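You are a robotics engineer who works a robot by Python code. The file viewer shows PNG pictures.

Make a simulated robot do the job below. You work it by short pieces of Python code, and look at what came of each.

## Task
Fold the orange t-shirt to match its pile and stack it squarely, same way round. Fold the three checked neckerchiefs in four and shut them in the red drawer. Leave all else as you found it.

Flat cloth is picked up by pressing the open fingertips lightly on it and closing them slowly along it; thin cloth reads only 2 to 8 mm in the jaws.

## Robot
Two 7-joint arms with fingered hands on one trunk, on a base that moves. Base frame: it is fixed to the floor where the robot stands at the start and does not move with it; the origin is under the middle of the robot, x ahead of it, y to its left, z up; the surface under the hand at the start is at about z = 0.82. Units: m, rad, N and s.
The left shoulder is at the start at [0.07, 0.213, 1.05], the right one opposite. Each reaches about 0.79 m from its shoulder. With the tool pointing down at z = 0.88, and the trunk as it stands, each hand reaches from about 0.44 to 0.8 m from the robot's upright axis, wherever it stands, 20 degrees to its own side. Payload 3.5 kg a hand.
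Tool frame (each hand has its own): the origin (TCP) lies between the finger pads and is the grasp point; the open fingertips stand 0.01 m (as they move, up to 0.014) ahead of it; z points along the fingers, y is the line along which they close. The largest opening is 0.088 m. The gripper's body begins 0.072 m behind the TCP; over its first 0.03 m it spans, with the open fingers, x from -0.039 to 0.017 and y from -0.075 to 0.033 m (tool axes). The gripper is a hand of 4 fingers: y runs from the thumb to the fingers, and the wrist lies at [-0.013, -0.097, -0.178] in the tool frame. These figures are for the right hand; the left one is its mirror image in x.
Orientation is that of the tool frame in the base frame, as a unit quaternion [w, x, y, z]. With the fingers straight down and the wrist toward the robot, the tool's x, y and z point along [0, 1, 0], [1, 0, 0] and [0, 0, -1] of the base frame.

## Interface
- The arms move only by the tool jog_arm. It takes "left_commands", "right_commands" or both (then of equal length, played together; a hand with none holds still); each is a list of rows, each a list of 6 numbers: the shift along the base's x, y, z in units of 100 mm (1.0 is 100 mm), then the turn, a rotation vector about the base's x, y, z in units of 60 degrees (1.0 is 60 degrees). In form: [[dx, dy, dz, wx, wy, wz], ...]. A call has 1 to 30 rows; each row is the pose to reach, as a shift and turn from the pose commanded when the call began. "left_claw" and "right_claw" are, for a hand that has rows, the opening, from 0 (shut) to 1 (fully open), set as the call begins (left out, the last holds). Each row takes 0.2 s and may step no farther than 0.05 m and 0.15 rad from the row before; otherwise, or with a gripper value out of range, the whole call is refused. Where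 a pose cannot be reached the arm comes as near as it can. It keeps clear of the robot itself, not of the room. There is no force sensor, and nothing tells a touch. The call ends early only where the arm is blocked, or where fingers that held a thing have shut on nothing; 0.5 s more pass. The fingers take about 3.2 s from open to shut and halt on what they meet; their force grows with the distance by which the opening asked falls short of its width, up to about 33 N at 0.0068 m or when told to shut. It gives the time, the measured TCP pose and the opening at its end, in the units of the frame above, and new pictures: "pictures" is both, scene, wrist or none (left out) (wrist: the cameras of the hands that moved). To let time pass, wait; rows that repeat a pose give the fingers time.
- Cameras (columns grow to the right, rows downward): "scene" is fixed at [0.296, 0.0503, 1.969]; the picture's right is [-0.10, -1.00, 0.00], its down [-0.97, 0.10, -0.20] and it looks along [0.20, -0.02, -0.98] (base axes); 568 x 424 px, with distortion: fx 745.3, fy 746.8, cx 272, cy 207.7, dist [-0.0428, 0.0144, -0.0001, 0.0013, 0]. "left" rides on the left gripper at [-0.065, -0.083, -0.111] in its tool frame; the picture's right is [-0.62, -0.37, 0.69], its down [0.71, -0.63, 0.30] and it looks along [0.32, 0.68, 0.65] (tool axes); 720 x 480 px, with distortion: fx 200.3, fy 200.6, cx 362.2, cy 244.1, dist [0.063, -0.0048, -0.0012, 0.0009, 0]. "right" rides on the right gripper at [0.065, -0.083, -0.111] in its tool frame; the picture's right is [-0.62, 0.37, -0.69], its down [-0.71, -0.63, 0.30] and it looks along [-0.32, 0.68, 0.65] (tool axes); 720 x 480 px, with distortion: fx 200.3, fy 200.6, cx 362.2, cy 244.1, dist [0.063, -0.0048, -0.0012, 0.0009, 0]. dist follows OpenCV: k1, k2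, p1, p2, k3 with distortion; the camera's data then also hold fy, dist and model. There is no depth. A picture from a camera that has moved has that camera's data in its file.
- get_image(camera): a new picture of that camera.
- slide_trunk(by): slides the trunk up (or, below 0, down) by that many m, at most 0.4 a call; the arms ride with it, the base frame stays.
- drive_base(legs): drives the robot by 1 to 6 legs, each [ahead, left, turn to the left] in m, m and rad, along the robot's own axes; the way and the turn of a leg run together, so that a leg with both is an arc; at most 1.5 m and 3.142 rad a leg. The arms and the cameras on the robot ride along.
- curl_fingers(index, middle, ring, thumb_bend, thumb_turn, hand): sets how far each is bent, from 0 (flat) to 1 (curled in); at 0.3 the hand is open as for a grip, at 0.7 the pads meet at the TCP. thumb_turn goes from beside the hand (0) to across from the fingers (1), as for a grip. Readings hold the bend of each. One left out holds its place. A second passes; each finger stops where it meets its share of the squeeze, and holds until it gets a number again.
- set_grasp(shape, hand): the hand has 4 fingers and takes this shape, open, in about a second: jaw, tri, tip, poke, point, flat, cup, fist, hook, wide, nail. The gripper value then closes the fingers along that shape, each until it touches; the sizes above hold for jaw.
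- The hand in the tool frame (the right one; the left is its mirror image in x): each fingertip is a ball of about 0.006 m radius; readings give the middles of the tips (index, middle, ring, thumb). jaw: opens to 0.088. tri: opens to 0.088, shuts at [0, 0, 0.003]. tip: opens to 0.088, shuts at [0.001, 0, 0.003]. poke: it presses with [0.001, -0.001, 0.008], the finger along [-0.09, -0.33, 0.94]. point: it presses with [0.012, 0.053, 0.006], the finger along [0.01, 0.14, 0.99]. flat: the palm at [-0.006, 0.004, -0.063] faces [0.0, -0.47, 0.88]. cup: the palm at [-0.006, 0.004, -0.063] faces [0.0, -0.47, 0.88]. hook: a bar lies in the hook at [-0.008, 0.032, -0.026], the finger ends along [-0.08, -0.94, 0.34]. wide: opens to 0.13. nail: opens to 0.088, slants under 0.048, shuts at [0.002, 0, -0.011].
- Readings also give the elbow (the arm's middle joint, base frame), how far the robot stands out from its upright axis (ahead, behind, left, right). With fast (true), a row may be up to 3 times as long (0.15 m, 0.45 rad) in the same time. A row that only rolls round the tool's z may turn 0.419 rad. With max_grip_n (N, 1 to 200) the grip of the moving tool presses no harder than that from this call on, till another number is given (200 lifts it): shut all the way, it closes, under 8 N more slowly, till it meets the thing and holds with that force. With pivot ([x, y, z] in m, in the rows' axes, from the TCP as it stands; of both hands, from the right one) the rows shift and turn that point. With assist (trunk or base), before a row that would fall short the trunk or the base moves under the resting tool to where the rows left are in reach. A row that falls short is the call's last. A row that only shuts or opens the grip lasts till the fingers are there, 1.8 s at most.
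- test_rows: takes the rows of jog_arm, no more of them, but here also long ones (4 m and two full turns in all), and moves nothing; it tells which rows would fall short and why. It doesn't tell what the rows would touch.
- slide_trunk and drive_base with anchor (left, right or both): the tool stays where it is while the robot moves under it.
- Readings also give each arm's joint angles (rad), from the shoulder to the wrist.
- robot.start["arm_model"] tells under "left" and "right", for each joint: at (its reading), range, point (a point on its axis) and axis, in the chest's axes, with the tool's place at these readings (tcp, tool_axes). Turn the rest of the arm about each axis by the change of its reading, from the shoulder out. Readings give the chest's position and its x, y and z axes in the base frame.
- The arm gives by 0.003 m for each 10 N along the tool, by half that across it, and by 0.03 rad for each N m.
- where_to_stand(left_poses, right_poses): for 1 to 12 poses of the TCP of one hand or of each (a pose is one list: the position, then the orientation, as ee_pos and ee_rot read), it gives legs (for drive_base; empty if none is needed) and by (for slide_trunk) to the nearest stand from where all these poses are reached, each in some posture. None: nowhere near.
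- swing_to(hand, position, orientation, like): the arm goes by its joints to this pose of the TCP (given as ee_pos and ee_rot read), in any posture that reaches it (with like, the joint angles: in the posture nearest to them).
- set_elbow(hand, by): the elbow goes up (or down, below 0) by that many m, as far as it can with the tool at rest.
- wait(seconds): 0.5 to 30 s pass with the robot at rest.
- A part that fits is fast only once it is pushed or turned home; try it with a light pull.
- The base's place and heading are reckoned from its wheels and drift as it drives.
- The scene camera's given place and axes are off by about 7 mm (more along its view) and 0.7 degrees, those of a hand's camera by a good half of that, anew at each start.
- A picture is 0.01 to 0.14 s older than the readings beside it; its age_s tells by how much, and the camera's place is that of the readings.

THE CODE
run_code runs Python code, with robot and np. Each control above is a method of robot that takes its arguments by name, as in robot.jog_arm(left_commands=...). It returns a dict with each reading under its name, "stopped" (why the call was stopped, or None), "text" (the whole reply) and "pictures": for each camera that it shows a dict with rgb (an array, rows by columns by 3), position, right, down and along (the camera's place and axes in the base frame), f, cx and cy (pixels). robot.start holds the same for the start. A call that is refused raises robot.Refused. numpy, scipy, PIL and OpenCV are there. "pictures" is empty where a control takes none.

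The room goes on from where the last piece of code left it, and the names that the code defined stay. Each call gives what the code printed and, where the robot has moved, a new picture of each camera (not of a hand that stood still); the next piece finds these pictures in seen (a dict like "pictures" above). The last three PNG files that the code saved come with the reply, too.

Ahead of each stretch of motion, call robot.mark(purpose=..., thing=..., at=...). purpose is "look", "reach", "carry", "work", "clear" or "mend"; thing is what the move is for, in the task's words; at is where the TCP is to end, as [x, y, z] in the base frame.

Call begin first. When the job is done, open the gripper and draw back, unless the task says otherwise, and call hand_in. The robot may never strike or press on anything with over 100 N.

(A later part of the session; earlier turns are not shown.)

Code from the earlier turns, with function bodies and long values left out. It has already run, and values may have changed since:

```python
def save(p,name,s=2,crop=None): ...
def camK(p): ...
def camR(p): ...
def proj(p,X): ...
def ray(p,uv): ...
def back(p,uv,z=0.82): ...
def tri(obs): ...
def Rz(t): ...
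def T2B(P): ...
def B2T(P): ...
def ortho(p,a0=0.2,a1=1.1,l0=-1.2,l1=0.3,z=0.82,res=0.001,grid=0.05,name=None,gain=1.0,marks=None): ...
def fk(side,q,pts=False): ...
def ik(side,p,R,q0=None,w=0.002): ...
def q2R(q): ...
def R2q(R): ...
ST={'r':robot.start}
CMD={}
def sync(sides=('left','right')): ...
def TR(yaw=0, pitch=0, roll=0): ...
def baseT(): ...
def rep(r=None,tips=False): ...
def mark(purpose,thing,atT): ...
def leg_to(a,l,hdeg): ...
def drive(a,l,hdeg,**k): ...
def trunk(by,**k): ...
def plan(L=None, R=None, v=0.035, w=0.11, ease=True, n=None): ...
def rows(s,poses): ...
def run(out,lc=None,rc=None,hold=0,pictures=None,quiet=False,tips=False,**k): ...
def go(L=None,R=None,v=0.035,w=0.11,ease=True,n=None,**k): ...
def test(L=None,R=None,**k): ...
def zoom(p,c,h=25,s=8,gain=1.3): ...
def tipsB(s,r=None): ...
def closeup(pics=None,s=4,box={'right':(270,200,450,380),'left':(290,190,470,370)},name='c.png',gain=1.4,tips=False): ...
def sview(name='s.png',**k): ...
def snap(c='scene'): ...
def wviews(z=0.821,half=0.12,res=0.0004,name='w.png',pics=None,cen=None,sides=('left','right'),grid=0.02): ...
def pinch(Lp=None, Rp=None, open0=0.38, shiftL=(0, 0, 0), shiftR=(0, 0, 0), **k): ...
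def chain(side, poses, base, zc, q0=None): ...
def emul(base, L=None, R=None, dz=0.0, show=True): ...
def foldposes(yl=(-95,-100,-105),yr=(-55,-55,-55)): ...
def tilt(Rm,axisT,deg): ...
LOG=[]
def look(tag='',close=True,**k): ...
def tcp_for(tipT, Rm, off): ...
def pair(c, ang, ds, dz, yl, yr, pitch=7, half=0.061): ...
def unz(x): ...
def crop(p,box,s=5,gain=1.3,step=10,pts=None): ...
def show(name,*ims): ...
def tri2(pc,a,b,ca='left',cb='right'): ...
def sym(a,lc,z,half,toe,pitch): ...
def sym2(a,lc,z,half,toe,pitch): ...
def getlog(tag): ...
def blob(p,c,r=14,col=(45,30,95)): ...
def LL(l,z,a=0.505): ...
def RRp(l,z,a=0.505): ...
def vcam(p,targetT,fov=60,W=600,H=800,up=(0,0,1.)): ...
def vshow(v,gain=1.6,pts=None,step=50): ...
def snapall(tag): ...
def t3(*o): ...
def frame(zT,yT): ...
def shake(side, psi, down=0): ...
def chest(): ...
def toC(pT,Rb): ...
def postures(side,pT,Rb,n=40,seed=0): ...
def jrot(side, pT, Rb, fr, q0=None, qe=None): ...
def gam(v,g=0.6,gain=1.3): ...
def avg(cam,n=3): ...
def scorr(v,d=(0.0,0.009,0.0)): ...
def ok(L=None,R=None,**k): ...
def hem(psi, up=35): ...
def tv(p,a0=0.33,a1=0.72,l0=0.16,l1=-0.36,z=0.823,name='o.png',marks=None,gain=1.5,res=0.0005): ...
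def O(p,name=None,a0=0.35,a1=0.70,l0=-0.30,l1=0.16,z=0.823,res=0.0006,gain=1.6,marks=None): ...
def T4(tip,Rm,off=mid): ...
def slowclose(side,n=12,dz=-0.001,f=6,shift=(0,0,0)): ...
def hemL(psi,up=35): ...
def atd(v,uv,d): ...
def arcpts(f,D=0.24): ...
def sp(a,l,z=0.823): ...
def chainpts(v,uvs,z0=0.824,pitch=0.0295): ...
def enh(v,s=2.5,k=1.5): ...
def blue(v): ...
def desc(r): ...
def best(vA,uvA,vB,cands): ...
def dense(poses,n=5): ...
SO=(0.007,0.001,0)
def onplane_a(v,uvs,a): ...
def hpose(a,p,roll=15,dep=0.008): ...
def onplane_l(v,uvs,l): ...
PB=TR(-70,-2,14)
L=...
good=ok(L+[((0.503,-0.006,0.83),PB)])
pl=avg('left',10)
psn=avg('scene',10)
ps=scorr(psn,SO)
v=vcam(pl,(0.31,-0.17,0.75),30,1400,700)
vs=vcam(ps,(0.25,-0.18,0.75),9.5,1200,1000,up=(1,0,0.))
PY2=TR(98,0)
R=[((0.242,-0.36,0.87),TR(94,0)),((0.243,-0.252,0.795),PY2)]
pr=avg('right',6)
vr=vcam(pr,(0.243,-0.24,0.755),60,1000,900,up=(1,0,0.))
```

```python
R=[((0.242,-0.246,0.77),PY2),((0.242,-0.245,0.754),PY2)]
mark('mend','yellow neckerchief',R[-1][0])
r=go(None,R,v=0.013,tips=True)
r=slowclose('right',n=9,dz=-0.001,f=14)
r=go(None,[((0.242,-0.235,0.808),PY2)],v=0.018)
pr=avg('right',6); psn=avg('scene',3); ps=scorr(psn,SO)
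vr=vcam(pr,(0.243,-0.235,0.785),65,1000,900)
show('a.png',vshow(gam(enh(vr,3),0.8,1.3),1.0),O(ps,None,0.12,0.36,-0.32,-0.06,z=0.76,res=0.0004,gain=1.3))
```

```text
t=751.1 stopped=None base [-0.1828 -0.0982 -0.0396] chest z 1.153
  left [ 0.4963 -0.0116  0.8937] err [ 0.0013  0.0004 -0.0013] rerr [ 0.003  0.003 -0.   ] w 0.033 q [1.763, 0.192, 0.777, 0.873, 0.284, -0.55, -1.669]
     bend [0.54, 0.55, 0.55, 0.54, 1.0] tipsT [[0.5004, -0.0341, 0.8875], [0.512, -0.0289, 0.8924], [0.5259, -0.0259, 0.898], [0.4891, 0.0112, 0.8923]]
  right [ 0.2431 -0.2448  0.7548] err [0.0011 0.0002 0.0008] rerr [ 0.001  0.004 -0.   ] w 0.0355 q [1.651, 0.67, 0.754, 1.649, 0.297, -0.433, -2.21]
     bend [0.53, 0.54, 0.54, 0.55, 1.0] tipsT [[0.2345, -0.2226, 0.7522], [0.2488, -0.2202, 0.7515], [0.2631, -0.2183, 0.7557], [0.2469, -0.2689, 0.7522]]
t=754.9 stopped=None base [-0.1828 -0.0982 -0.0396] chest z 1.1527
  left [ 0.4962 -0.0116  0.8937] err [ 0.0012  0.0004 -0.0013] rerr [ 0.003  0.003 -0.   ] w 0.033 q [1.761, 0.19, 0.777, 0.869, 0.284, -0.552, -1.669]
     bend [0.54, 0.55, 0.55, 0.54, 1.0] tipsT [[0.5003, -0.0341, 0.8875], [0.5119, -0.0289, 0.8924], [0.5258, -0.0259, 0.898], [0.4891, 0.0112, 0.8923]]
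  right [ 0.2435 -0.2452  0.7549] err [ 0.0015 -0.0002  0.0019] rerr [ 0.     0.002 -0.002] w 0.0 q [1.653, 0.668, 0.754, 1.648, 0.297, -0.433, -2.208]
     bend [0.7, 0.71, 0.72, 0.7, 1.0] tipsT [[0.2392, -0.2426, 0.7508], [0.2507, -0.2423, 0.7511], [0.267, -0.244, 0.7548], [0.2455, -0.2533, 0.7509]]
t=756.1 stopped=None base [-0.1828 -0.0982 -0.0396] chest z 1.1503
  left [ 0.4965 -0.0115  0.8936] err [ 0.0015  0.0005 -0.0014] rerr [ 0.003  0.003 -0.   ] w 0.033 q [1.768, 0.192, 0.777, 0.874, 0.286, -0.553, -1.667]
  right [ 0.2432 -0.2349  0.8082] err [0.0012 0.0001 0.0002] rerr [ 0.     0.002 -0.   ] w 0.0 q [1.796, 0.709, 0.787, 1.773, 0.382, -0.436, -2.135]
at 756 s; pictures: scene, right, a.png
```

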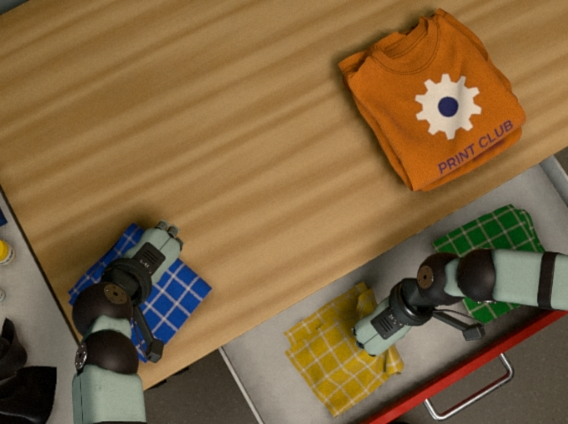

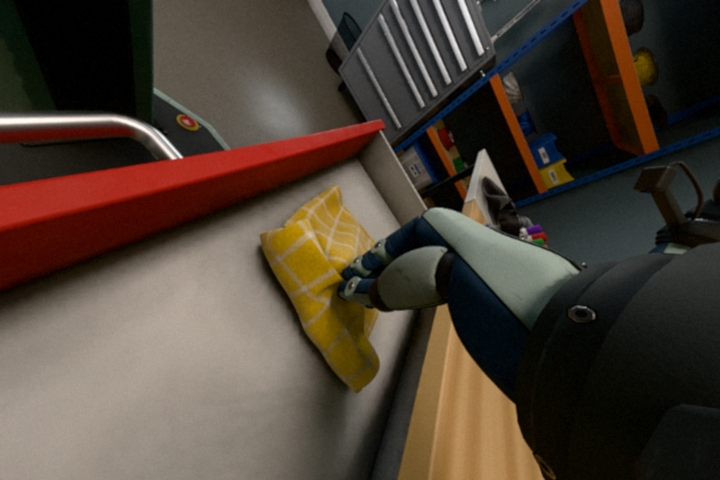

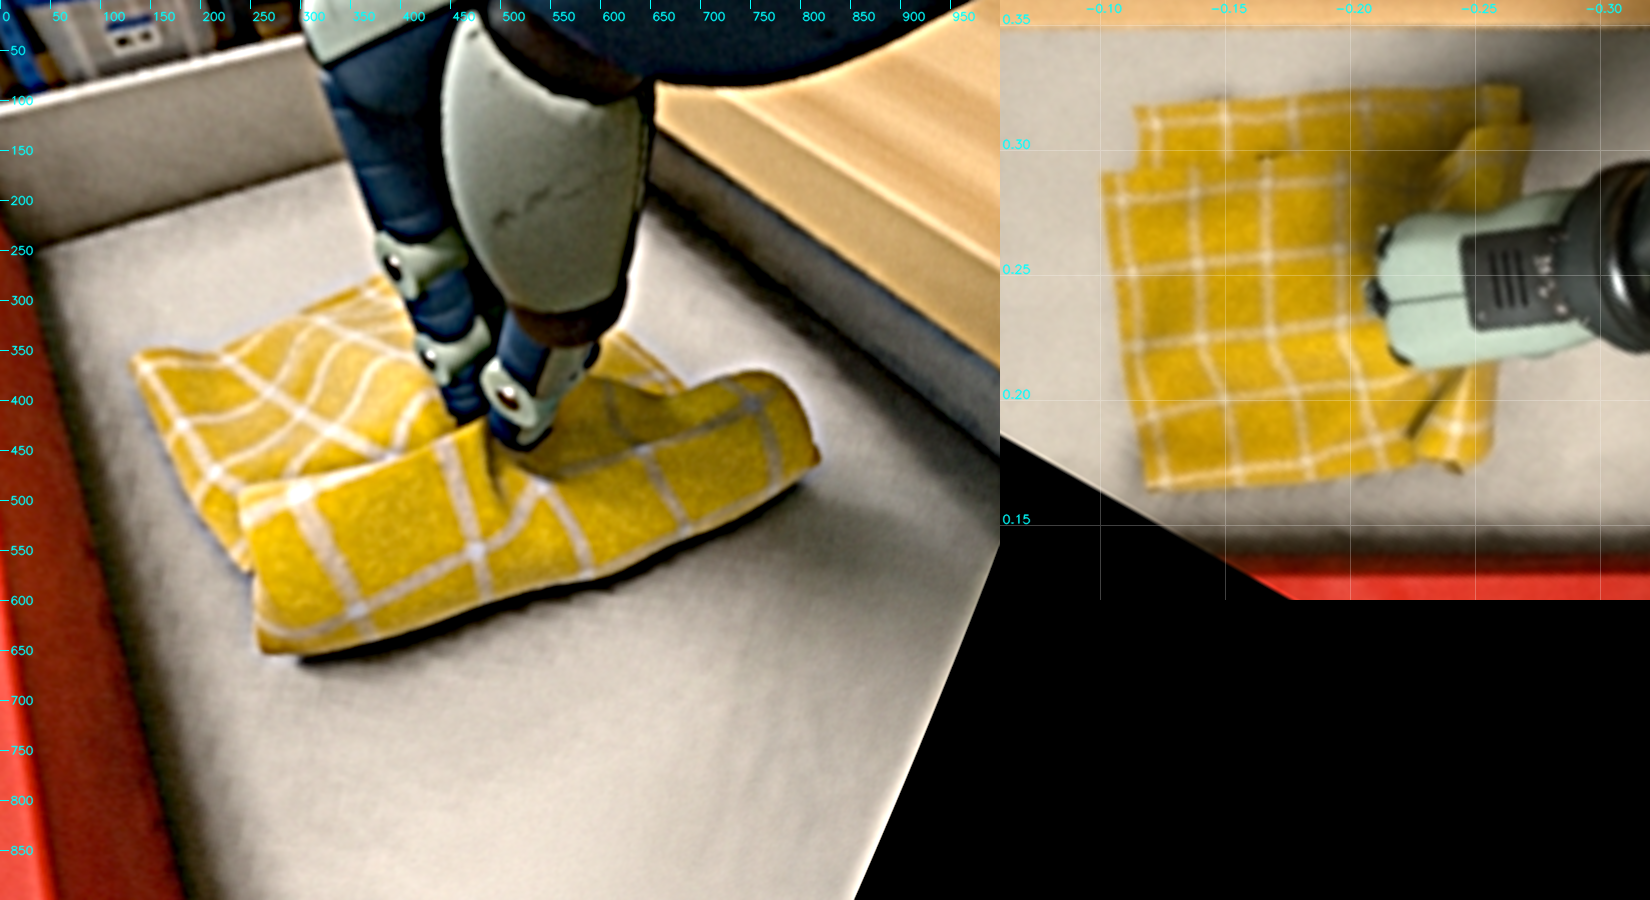

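```python
R=[((0.243,-0.222,0.87),TR(96,-3)),((0.244,-0.225,0.935),TR(93,-12))]
mark('mend','yellow neckerchief',R[-1][0])
r=go(None,R,v=0.018)
pr=avg('right',6); psn=avg('scene',4); ps=scorr(psn,SO); pl=avg('left',6)
c=(0.243,-0.22,0.86)
show('a.png',vshow(gam(enh(vcam(pr,c,65,800,800,up=(1,0,0.)),3),0.8,1.3),1.0),vshow(gam(enh(vcam(ps,c,12,600,800,up=(1,0,0.)),3),0.8,1.3),1.0),vshow(gam(enh(vcam(pl,c,40,600,800),3),0.8,1.4),1.0))
```

```text
t=758.3 stopped=None base [-0.1828 -0.0982 -0.0396] chest z 1.1521
  left [ 0.4965 -0.0113  0.8936] err [ 0.0015  0.0007 -0.0014] rerr [ 0.003  0.003 -0.   ] w 0.033 q [1.763, 0.192, 0.777, 0.871, 0.284, -0.552, -1.669]
  right [ 0.2451 -0.2248  0.9351] err [0.0011 0.0002 0.0001] rerr [-0.     0.002 -0.002] w 0.0 q [2.15, 0.646, 0.899, 1.943, 0.686, -0.456, -1.81]
at 759 s; pictures: scene, right, a.png
```

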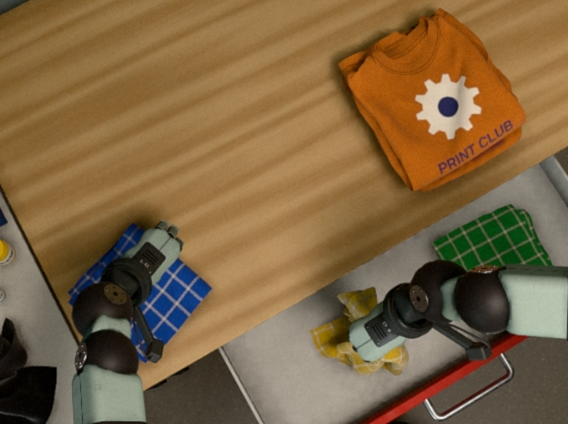

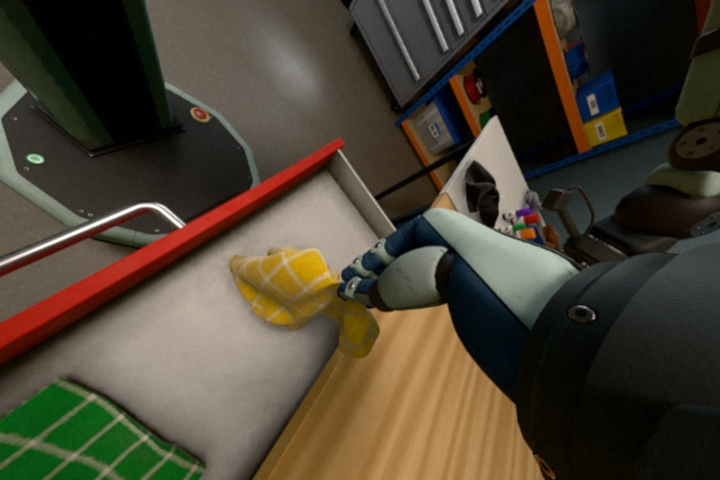

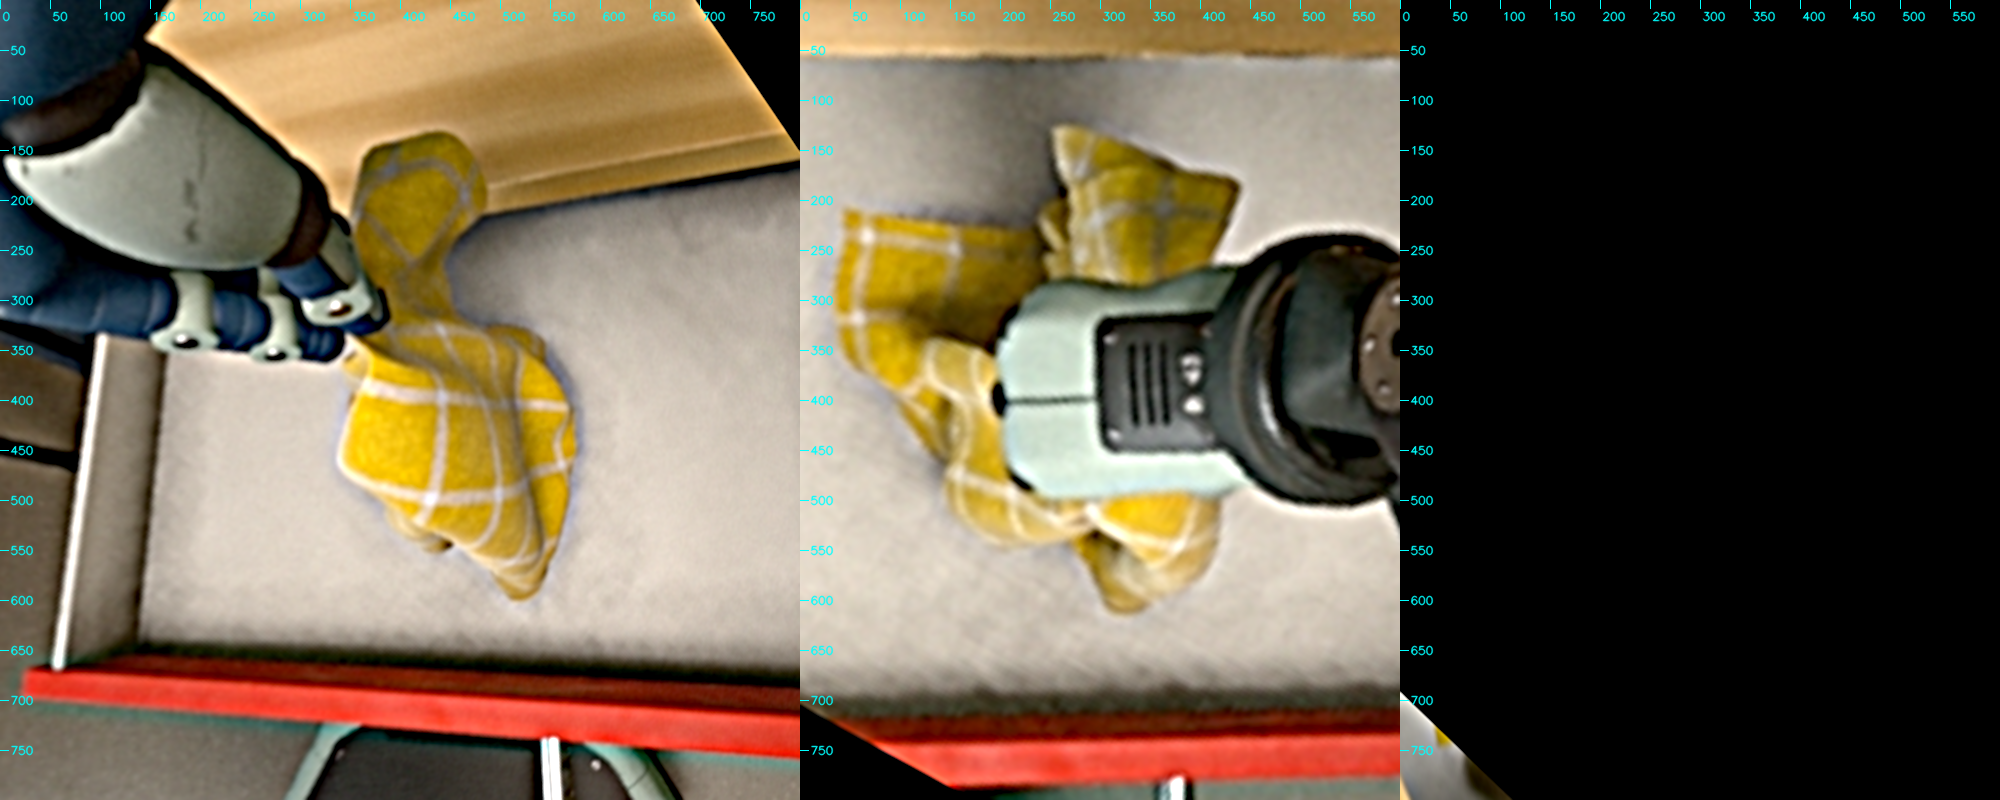

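```python
pb=[x for x in LOG if x[0]=='backed off'][0][1]
show('a.png',O(scorr(pb['scene'],SO),None,0.32,0.62,-0.10,0.20,z=0.826,res=0.0004,gain=1.5),O(gam(pl,0.8,1.4),None,0.32,0.62,-0.10,0.20,z=0.826,res=0.0004,gain=1.0))
q0=np.array(ST['r']['left_joint angles'])
poses=[(B2T(CMD['left'][0]),CMD['left'][1]),((0.50,0.04,0.88),TR(-20,6,6)),((0.503,0.062,0.835),TR(18,8)),((0.41,0.055,0.835),TR(0,6)),((0.36,0.055,0.87),TR(0,25)),((0.29,0.055,0.828),TR(0,45)),((0.333,0.055,0.826),TR(0,45))]
e,m,Q=chain('left',dense(poses,3),baseT(),1.152); print(e,m); print(np.round(Q[2::3],2)); print(ok(poses[1:]))
```

```text
9.692322658348699e-05 0.18440542618560563
[[ 1.74  0.36  0.95  1.16  0.51  0.11 -1.03]
 [ 1.57  0.23  1.09  0.98  0.82  0.45 -0.48]
 [ 1.69  0.53  1.02  1.62  0.68  0.57 -0.6 ]
 [ 1.78  0.65  0.82  2.04  0.35  1.11 -0.67]
 [ 1.69  0.08  0.23  2.1   0.08  1.82 -0.17]
 [ 1.72  0.08  0.22  1.97  0.08  1.67 -0.16]]
True
at 759 s; pictures: scene, a.png
```

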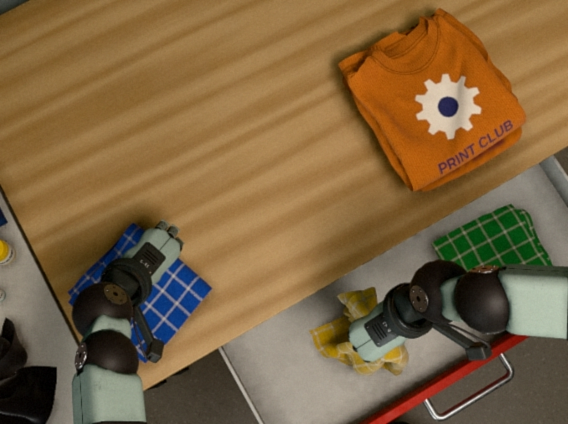

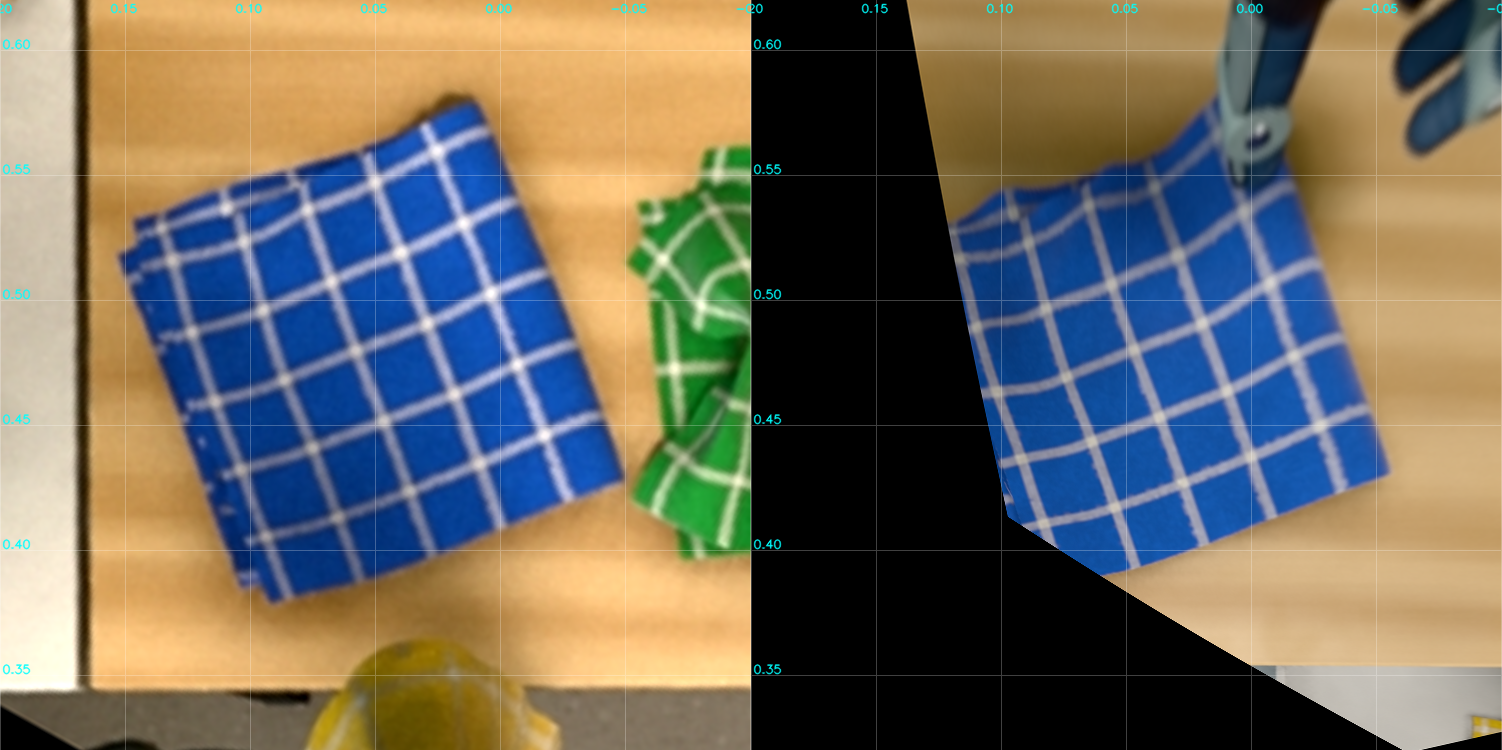

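```python
L=[((0.498,0.02,0.885),TR(-35,-1,9)),((0.495,0.048,0.865),TR(10,0,1)),((0.495,0.051,0.833),TR(20,0))]
R=[((0.26,-0.235,1.04),TR(80,-4)),((0.32,-0.27,1.16),TR(55,8)),((0.39,-0.30,1.26),TR(30,18))]
good=ok(L,R); print(good)
if good:
    mark('reach','blue neckerchief',L[-1][0])
    r=go(L,R,v=0.03,lc=0.6,tips=True)
    L=[((0.406,0.055,0.833),TR(0,0))]
    mark('carry','blue neckerchief',L[-1][0])
    r=go(L,v=0.014,tips=True)
    pl=avg('left',4); psn=avg('scene',3); pr=avg('right',3); ps=scorr(psn,SO)
    show('a.png',O(ps,None,0.27,0.57,-0.10,0.20,z=0.826,res=0.0005,gain=1.5),O(gam(pl,0.8,1.4),None,0.27,0.57,-0.10,0.20,z=0.826,res=0.0005,gain=1.0))
```

```text
True
t=764.3 stopped=None base [-0.1828 -0.0982 -0.0396] chest z 1.1517
  left [0.4965 0.0508 0.8334] err [ 0.0015 -0.0002  0.0004] rerr [ 0.007 -0.002  0.   ] w 0.0529 q [1.602, 0.134, 1.042, 0.848, 0.911, 0.234, -0.428]
     bend [0.46, 0.46, 0.46, 0.46, 1.0] tipsT [[0.5287, 0.0568, 0.8293], [0.5238, 0.0698, 0.8314], [0.5182, 0.0831, 0.8348], [0.4661, 0.0403, 0.8311]]
  right [ 0.3908 -0.3002  1.26  ] err [ 0.0008 -0.0002  0.    ] rerr [-0.002 -0.001 -0.003] w 0.0 q [2.564, 0.759, 1.101, 1.47, 0.88, -0.415, -1.096]
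     bend [0.71, 0.71, 0.72, 0.7, 1.0] tipsT [[0.3895, -0.2958, 1.2575], [0.397, -0.3067, 1.256], [0.4008, -0.3214, 1.2593], [0.3879, -0.3026, 1.2558]]
t=766.6 stopped=None base [-0.1828 -0.0982 -0.0396] chest z 1.1519
  left [0.4063 0.0555 0.8324] err [ 0.0003  0.0005 -0.0006] rerr [ 0.006 -0.001 -0.003] w 0.0536 q [1.721, 0.504, 1.016, 1.569, 0.759, 0.433, -0.567]
     bend [0.45, 0.46, 0.46, 0.46, 0.99] tipsT [[0.4384, 0.0493, 0.8283], [0.4384, 0.0639, 0.8303], [0.4378, 0.0783, 0.8337], [0.3741, 0.056, 0.8302]]
  right [ 0.3907 -0.3003  1.2599] err [ 0.0007 -0.0003 -0.0001] rerr [-0.002 -0.001 -0.003] w 0.0 q [2.562, 0.759, 1.1, 1.47, 0.88, -0.417, -1.098]
     bend [0.71, 0.71, 0.72, 0.7, 1.0] tipsT [[0.3894, -0.2959, 1.2574], [0.397, -0.3068, 1.2559], [0.4007, -0.3215, 1.2592], [0.3879, -0.3027, 1.2557]]
at 767 s; pictures: scene, right, left, a.png
```

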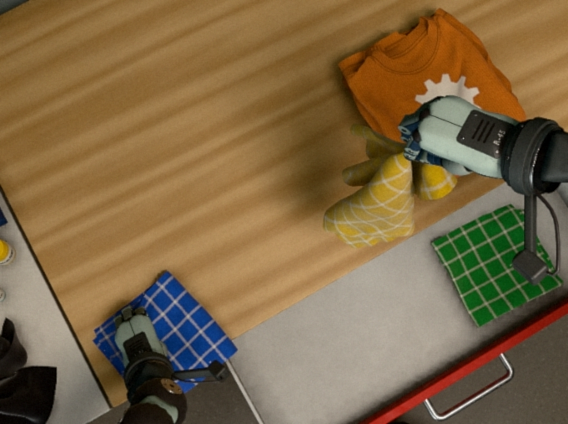

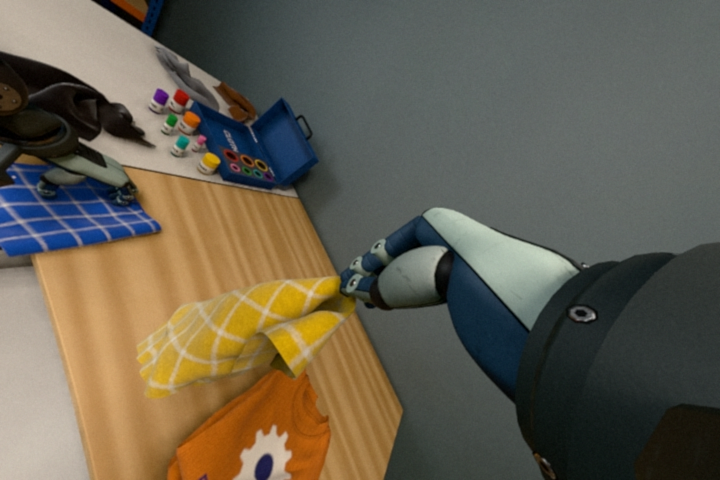

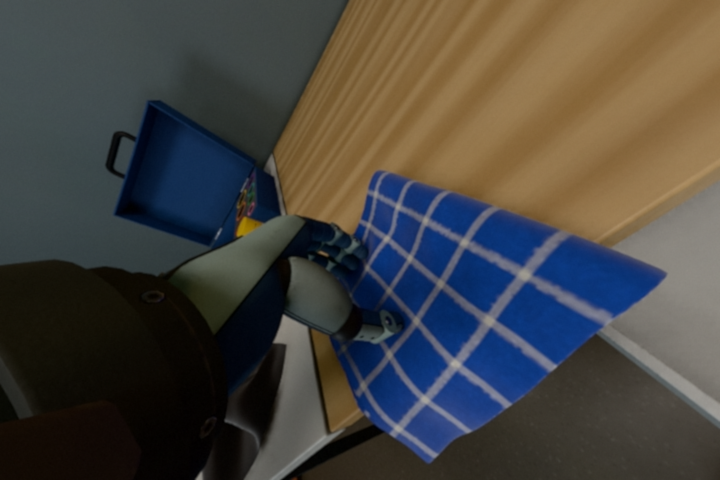

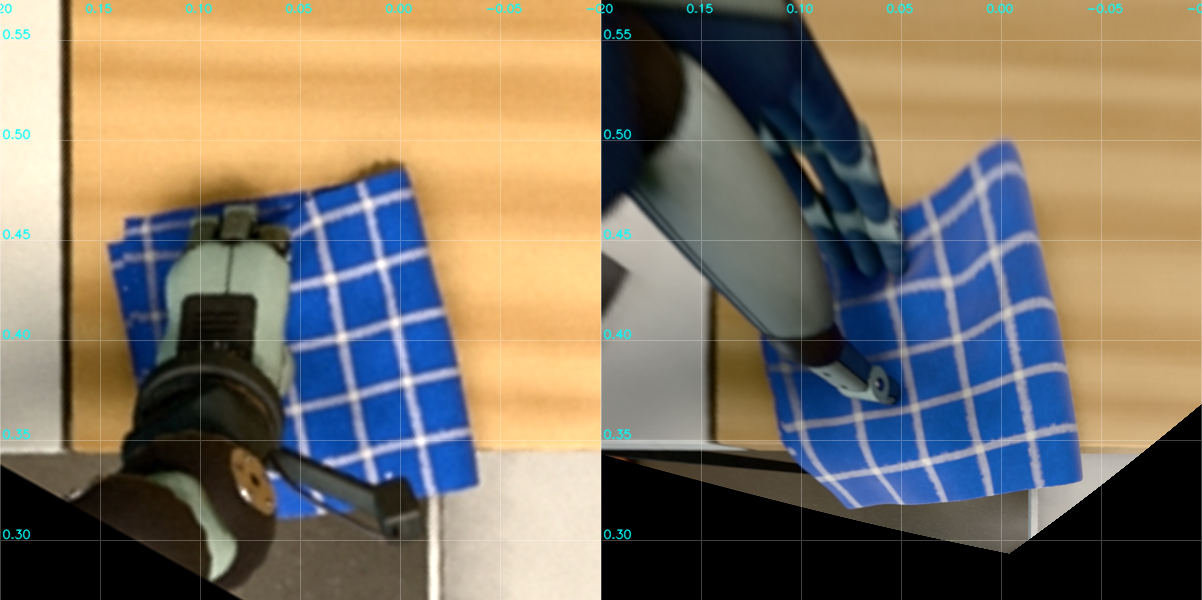

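```python
PB=TR(10,45)
L=[((0.40,0.053,0.862),TR(2,6)),((0.335,0.04,0.875),TR(6,27)),((0.29,0.03,0.84),TR(9,42)),((0.288,0.03,0.82),PB)]
good=ok(L+[((0.333,0.038,0.822),PB)]); print(good)
if good:
    mark('reach','blue neckerchief',L[-1][0])
    r=go(L,v=0.025,lc=0.65,tips=True)
    pl2=avg('left',5); psn=avg('scene',3); ps=scorr(psn,SO)
    v=vcam(pl2,(0.32,0.035,0.82),60,1000,700)
    pts=np.array([[0.316,0.032,0.82],[0.316,0.032,0.81],[0.316,0.032,0.80],[0.35,0.0,0.821]])
    show('a.png',vshow(gam(enh(v,3),0.7,1.6),1.0,pts),O(ps,None,0.24,0.52,-0.10,0.20,z=0.822,res=0.0005,gain=1.5))
```

```text
True
t=769.8 stopped=None base [-0.1828 -0.0982 -0.0396] chest z 1.1504
  left [0.2885 0.0304 0.8194] err [ 0.0005  0.0004 -0.0006] rerr [ 0.002 -0.002  0.001] w 0.0578 q [1.133, 0.487, 1.199, 1.977, 1.059, 2.018, -0.094]
     bend [0.43, 0.44, 0.44, 0.45, 0.99] tipsT [[0.3167, 0.0298, 0.8419], [0.3138, 0.0432, 0.842], [0.3092, 0.0572, 0.844], [0.2657, 0.0268, 0.7938]]
  right [ 0.3908 -0.3003  1.2598] err [ 0.0008 -0.0003 -0.0002] rerr [-0.002 -0.001 -0.003] w 0.0 q [2.564, 0.756, 1.1, 1.464, 0.881, -0.421, -1.098]
     bend [0.71, 0.71, 0.72, 0.7, 1.0] tipsT [[0.3895, -0.296, 1.2573], [0.3971, -0.3069, 1.2558], [0.4008, -0.3215, 1.2591], [0.388, -0.3027, 1.2556]]
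at 771 s; pictures: scene, left, a.png
```

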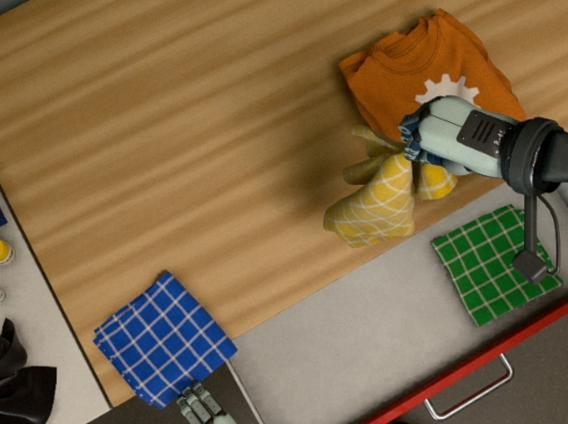

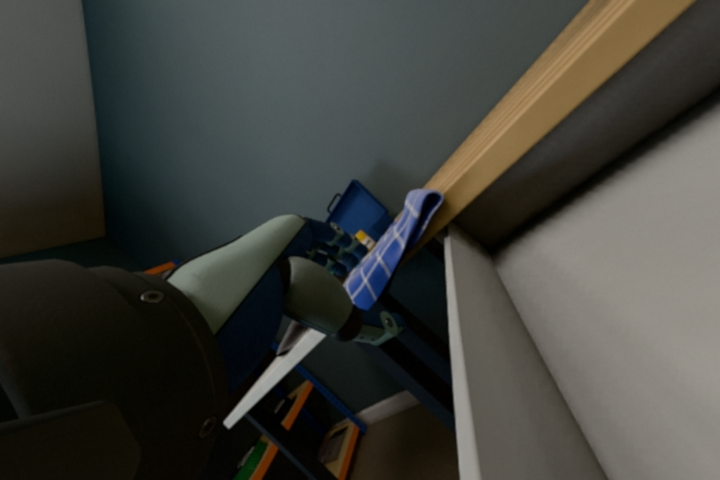

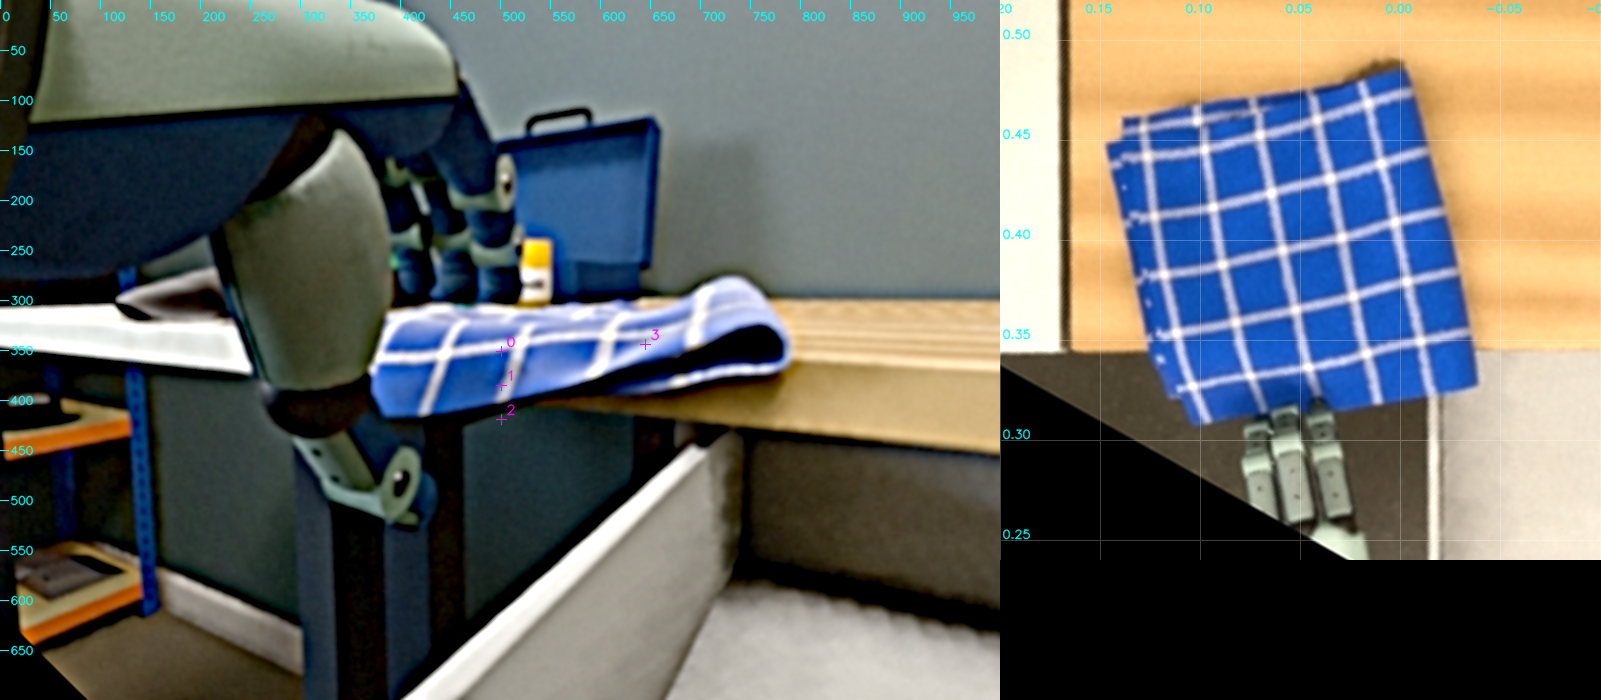

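```python
L=[((0.31,0.033,0.813),PB),((0.353,0.041,0.814),PB)]
print(ok(L+[((0.334,0.038,0.832),PB)]))
mark('reach','blue neckerchief',(0.334,0.038,0.832))
r=go(L,v=0.016,quiet=True)
p0=np.array([0.353,0.041,0.814]); p1=np.array([0.335,0.038,0.832])
r=run({'left':[(T2B(p0+(p1-p0)*min(1,(i+0.5)/10)),PB) for i in range(13)]},lc=0,max_grip_n=14,tips=True)
pl2=avg('left',5); psn=avg('scene',3); ps=scorr(psn,SO)
v=vcam(pl2,(0.335,0.035,0.83),50,1000,700)
show('a.png',vshow(gam(enh(v,3),0.7,1.6),1.0),O(ps,None,0.24,0.52,-0.10,0.20,z=0.825,res=0.0005,gain=1.5))
```

```text
True
t=776.1 stopped=None base [-0.1828 -0.0982 -0.0396] chest z 1.1505
  left [0.3351 0.0381 0.8319] err [ 0.0001  0.0001 -0.0001] rerr [ 0.    -0.001  0.002] w 0.0 q [1.281, 0.449, 1.134, 1.881, 1.117, 1.85, 0.016]
     bend [0.7, 0.71, 0.72, 0.7, 1.0] tipsT [[0.34, 0.0322, 0.831], [0.3375, 0.0489, 0.8294], [0.3312, 0.0607, 0.8307], [0.3303, 0.0369, 0.8223]]
  right [ 0.3904 -0.3003  1.26  ] err [ 0.0004 -0.0003  0.    ] rerr [-0.002 -0.001 -0.003] w 0.0 q [2.564, 0.756, 1.1, 1.464, 0.881, -0.421, -1.098]
     bend [0.71, 0.71, 0.72, 0.7, 1.0] tipsT [[0.3891, -0.296, 1.2575], [0.3966, -0.3069, 1.256], [0.4004, -0.3216, 1.2593], [0.3875, -0.3028, 1.2558]]
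at 776 s; pictures: scene, left, a.png
```

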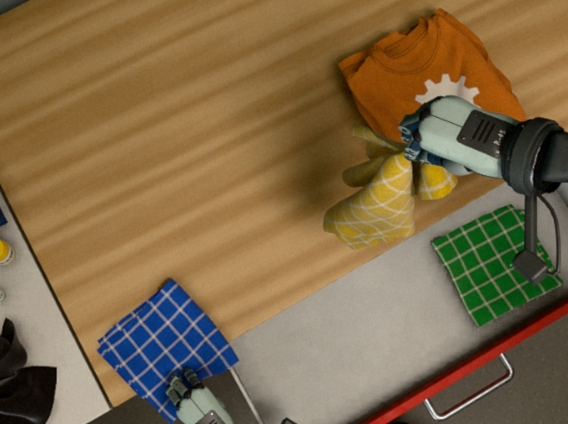

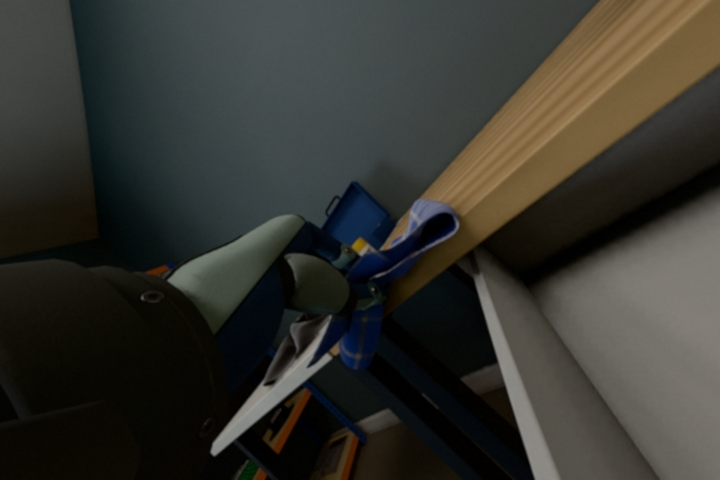

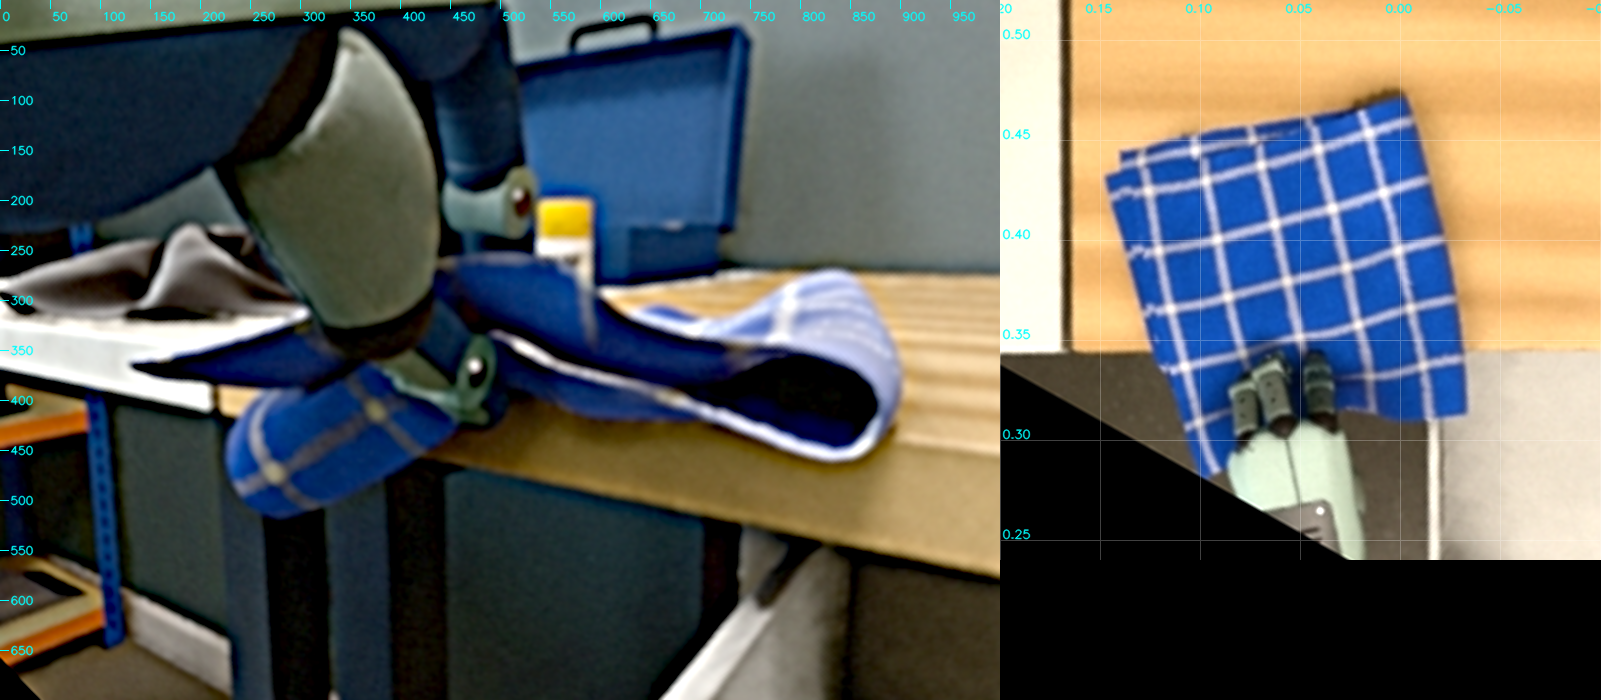

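```python
L=[((0.345,0.038,0.90),TR(8,36)),((0.345,0.025,0.975),TR(-5,20)),((0.28,-0.04,0.985),TR(-50,2)),((0.245,-0.13,0.935),TR(-88,-15))]
rest=[((0.245,-0.16,0.89),TR(-90,-18)),((0.245,-0.22,0.86),TR(-90,-14)),((0.245,-0.30,0.81),TR(-90,0,4)),((0.245,-0.365,0.76),TR(-90,10,6))]
print(ok(L+rest)); good=ok(L)
if good:
    mark('carry','blue neckerchief',L[-1][0])
    r=go(L,v=0.028)
    pl=avg('left',5); psn=avg('scene',3); ps=scorr(psn,SO); pr=avg('right',5)
    c=(0.245,-0.13,0.86)
    show('a.png',vshow(gam(enh(vcam(pl,c,70,800,800,up=(1,0,0.)),3),0.7,1.5),1.0),vshow(gam(enh(vcam(ps,c,12,600,800,up=(1,0,0.)),3),0.7,1.4),1.0),vshow(gam(enh(vcam(pr,c,28,600,800),3),0.7,1.4),1.0))
```

```text
left hand would fall short: row 8, 9, 10, 11, 12, 13, 14, 15, 16, 17, 18, 19, 20, 21, 22, 23, 24, 25, 26, 27, 28, 29, 30 (row 8: joint 3, 7 at its end (1 is at the shoulder); short by 0.007 m and 0.122 rad; another posture of the arm reaches the last pose; with assist the robot looks for a place from which the rows are in reach)
False
left hand would fall short: row 8, 9, 10, 11, 12, 13, 14, 15, 16, 17, 18, 19, 20, 21, 22, 23, 24 (row 8: joint 3, 7 at its end (1 is at the shoulder); short by 0.006 m and 0.105 rad; another posture of the arm reaches the last pose; with assist the robot looks for a place from which the rows are in reach)
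at 776 s; pictures: scene
```

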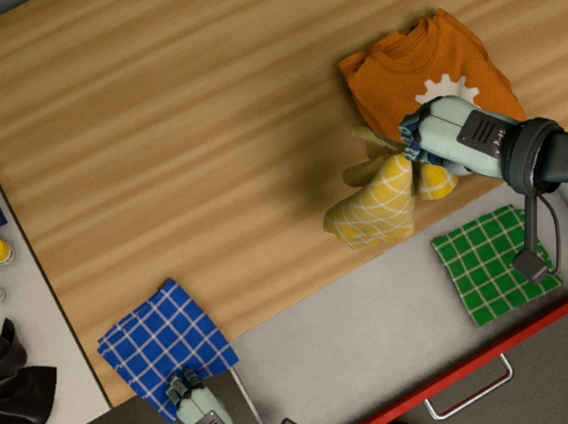

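```python
pE=(0.245,-0.13,0.935); RE=TR(-88,-15)
Rs=jrot('left',pE,RE,[0.15,0.4,0.7])
for Rm in Rs: print(np.round(B2T(Rm[:,2]),2),np.round(B2T(Rm[:,1]),2))
for P in ([(0.345,0.038,0.89),(0.35,0.02,0.97),(0.29,-0.05,0.985)],[(0.35,0.038,0.88),(0.37,0.025,0.96),(0.31,-0.04,0.985)]):
    L=[(p,Rm) for p,Rm in zip(P,Rs)]+[(pE,RE)]
    e,m,Q=chain('left',dense([(B2T(CMD['left'][0]),CMD['left'][1])]+L,4),baseT(),1.152); print(e,m); print(np.round(Q[1::2],2))
    print(ok(L),ok(L+rest))
```

```text
left qe [ 1.96  0.21  1.2   1.7   0.83 -0.34 -1.49]
[ 0.53  0.18 -0.83] [0.84 0.01 0.53]
[ 0.25  0.22 -0.94] [ 0.94 -0.28  0.18]
[ 0.04  0.26 -0.96] [ 0.68 -0.72 -0.16]
0.13413943677247886 0.02000000000000024
[[ 1.31  0.53  1.3   1.97  1.17  1.69 -0.18]
 [ 1.18  0.62  1.65  2.04  1.2   1.56 -0.54]
 [ 0.6   0.48  2.55  2.11  0.86  1.5  -1.77]
 [ 0.6   0.28  2.55  2.09 -0.13  1.72 -2.98]
 [ 0.6   0.12  2.55  2.1   0.09  1.88 -2.98]
 [ 0.57 -0.07  2.55  2.07  0.3   1.99 -2.98]
 [ 0.45 -0.24  2.55  1.99  0.58  1.99 -2.98]
 [ 0.36 -0.38  2.55  1.84  0.87  1.95 -2.98]]
left hand would fall short: row 9, 10, 11, 12, 13, 14, 15, 16, 17, 18, 19, 20, 21, 22, 23 (row 9: joint 3, 7 at its end (1 is at the shoulder); short by 0.008 m and 0.105 rad; another posture of the arm reaches the last pose; with assist the robot looks for a place from which the rows are in reach)
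left hand would fall short: row 9, 10, 11, 12, 13, 14, 15, 16, 17, 18, 19, 20, 21, 22, 23, 24, 25, 26, 27, 28, 29, 30 (row 9: joint 3, 7 at its end (1 is at the shoulder); short by 0.008 m and 0.122 rad; another posture of the arm reaches the last pose; with assist the robot looks for a place from which the rows are in reach)
False False
4.0189757429172385e-05 0.02000000000000668
[[ 1.32  0.51  1.26  1.95  1.18  1.68 -0.14]
 [ 1.27  0.58  1.52  1.99  1.25  1.53 -0.38]
 [ 1.36  0.58  1.7   1.99  1.44  1.19 -0.51]
 [ 1.55  0.56  1.72  1.89  1.45  0.81 -0.72]
 [ 1.61  0.53  1.76  1.88  1.45  0.53 -0.94]
 [ 1.69  0.45  1.76  1.8   1.45  0.24 -1.14]
 [ 1.63  0.37  1.76  1.74  1.38  0.08 -1.42]
 [ 1.59  0.23  1.72  1.6   1.34 -0.09 -1.71]]
True True
at 776 s; pictures: scene
```

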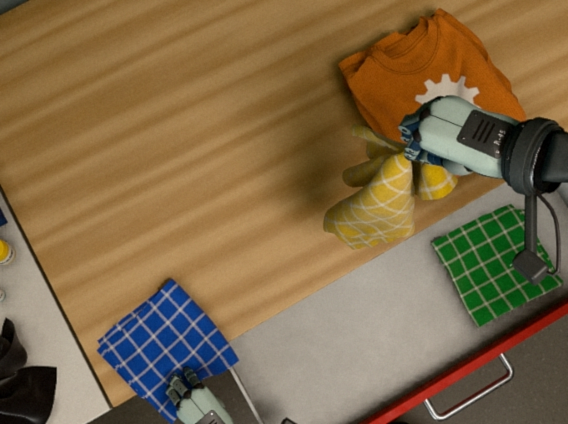

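```python
Rs=jrot('left',pE,RE,[0.22,0.5,0.75])
L=[(p,Rm) for p,Rm in zip([(0.355,0.038,0.875),(0.395,0.03,0.95),(0.33,-0.035,0.985)],Rs)]+[(pE,RE)]
e,m,Q=chain('left',dense([(B2T(CMD['left'][0]),CMD['left'][1])]+L,4),baseT(),1.152); print(e,m); print(np.round(Q[1::2],2))
good=ok(L) and ok(L+rest); print(good)
if good:
    mark('carry','blue neckerchief',L[-1][0])
    r=go(L,v=0.026)
    pl=avg('left',5); psn=avg('scene',3); ps=scorr(psn,SO); pr=avg('right',5)
    c=(0.245,-0.13,0.86)
    show('a.png',vshow(gam(enh(vcam(pl,c,70,800,800,up=(1,0,0.)),3),0.7,1.5),1.0),vshow(gam(enh(vcam(ps,c,12,600,800,up=(1,0,0.)),3),0.7,1.4),1.0),vshow(gam(enh(vcam(pr,c,28,600,800),3),0.7,1.4),1.0))
```

```text
left qe [ 1.96  0.21  1.2   1.7   0.83 -0.34 -1.49]
4.7000825034871277e-05 0.17336785634834273
[[ 1.37  0.49  1.23  1.94  1.22  1.59 -0.11]
 [ 1.49  0.51  1.3   1.96  1.29  1.3  -0.24]
 [ 1.68  0.6   1.3   1.93  1.04  0.88 -0.71]
 [ 1.79  0.57  1.37  1.73  1.08  0.47 -1.  ]
 [ 1.84  0.53  1.41  1.74  1.13  0.24 -1.14]
 [ 1.89  0.46  1.45  1.69  1.18  0.01 -1.29]
 [ 1.83  0.37  1.46  1.71  1.13 -0.11 -1.44]
 [ 1.78  0.24  1.45  1.66  1.09 -0.23 -1.61]]
True
t=781.4 stopped=None base [-0.1828 -0.0982 -0.0396] chest z 1.1521
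  left [ 0.2452 -0.1305  0.9338] err [ 0.0002 -0.0005 -0.0012] rerr [-0.004  0.004  0.001] w 0.0 q [1.902, 0.23, 1.283, 1.703, 0.915, -0.298, -1.522]
  right [ 0.3908 -0.3004  1.2598] err [ 0.0008 -0.0004 -0.0002] rerr [-0.002 -0.001 -0.003] w 0.0 q [2.562, 0.759, 1.1, 1.471, 0.88, -0.415, -1.096]
at 782 s; pictures: scene, left, a.png
```

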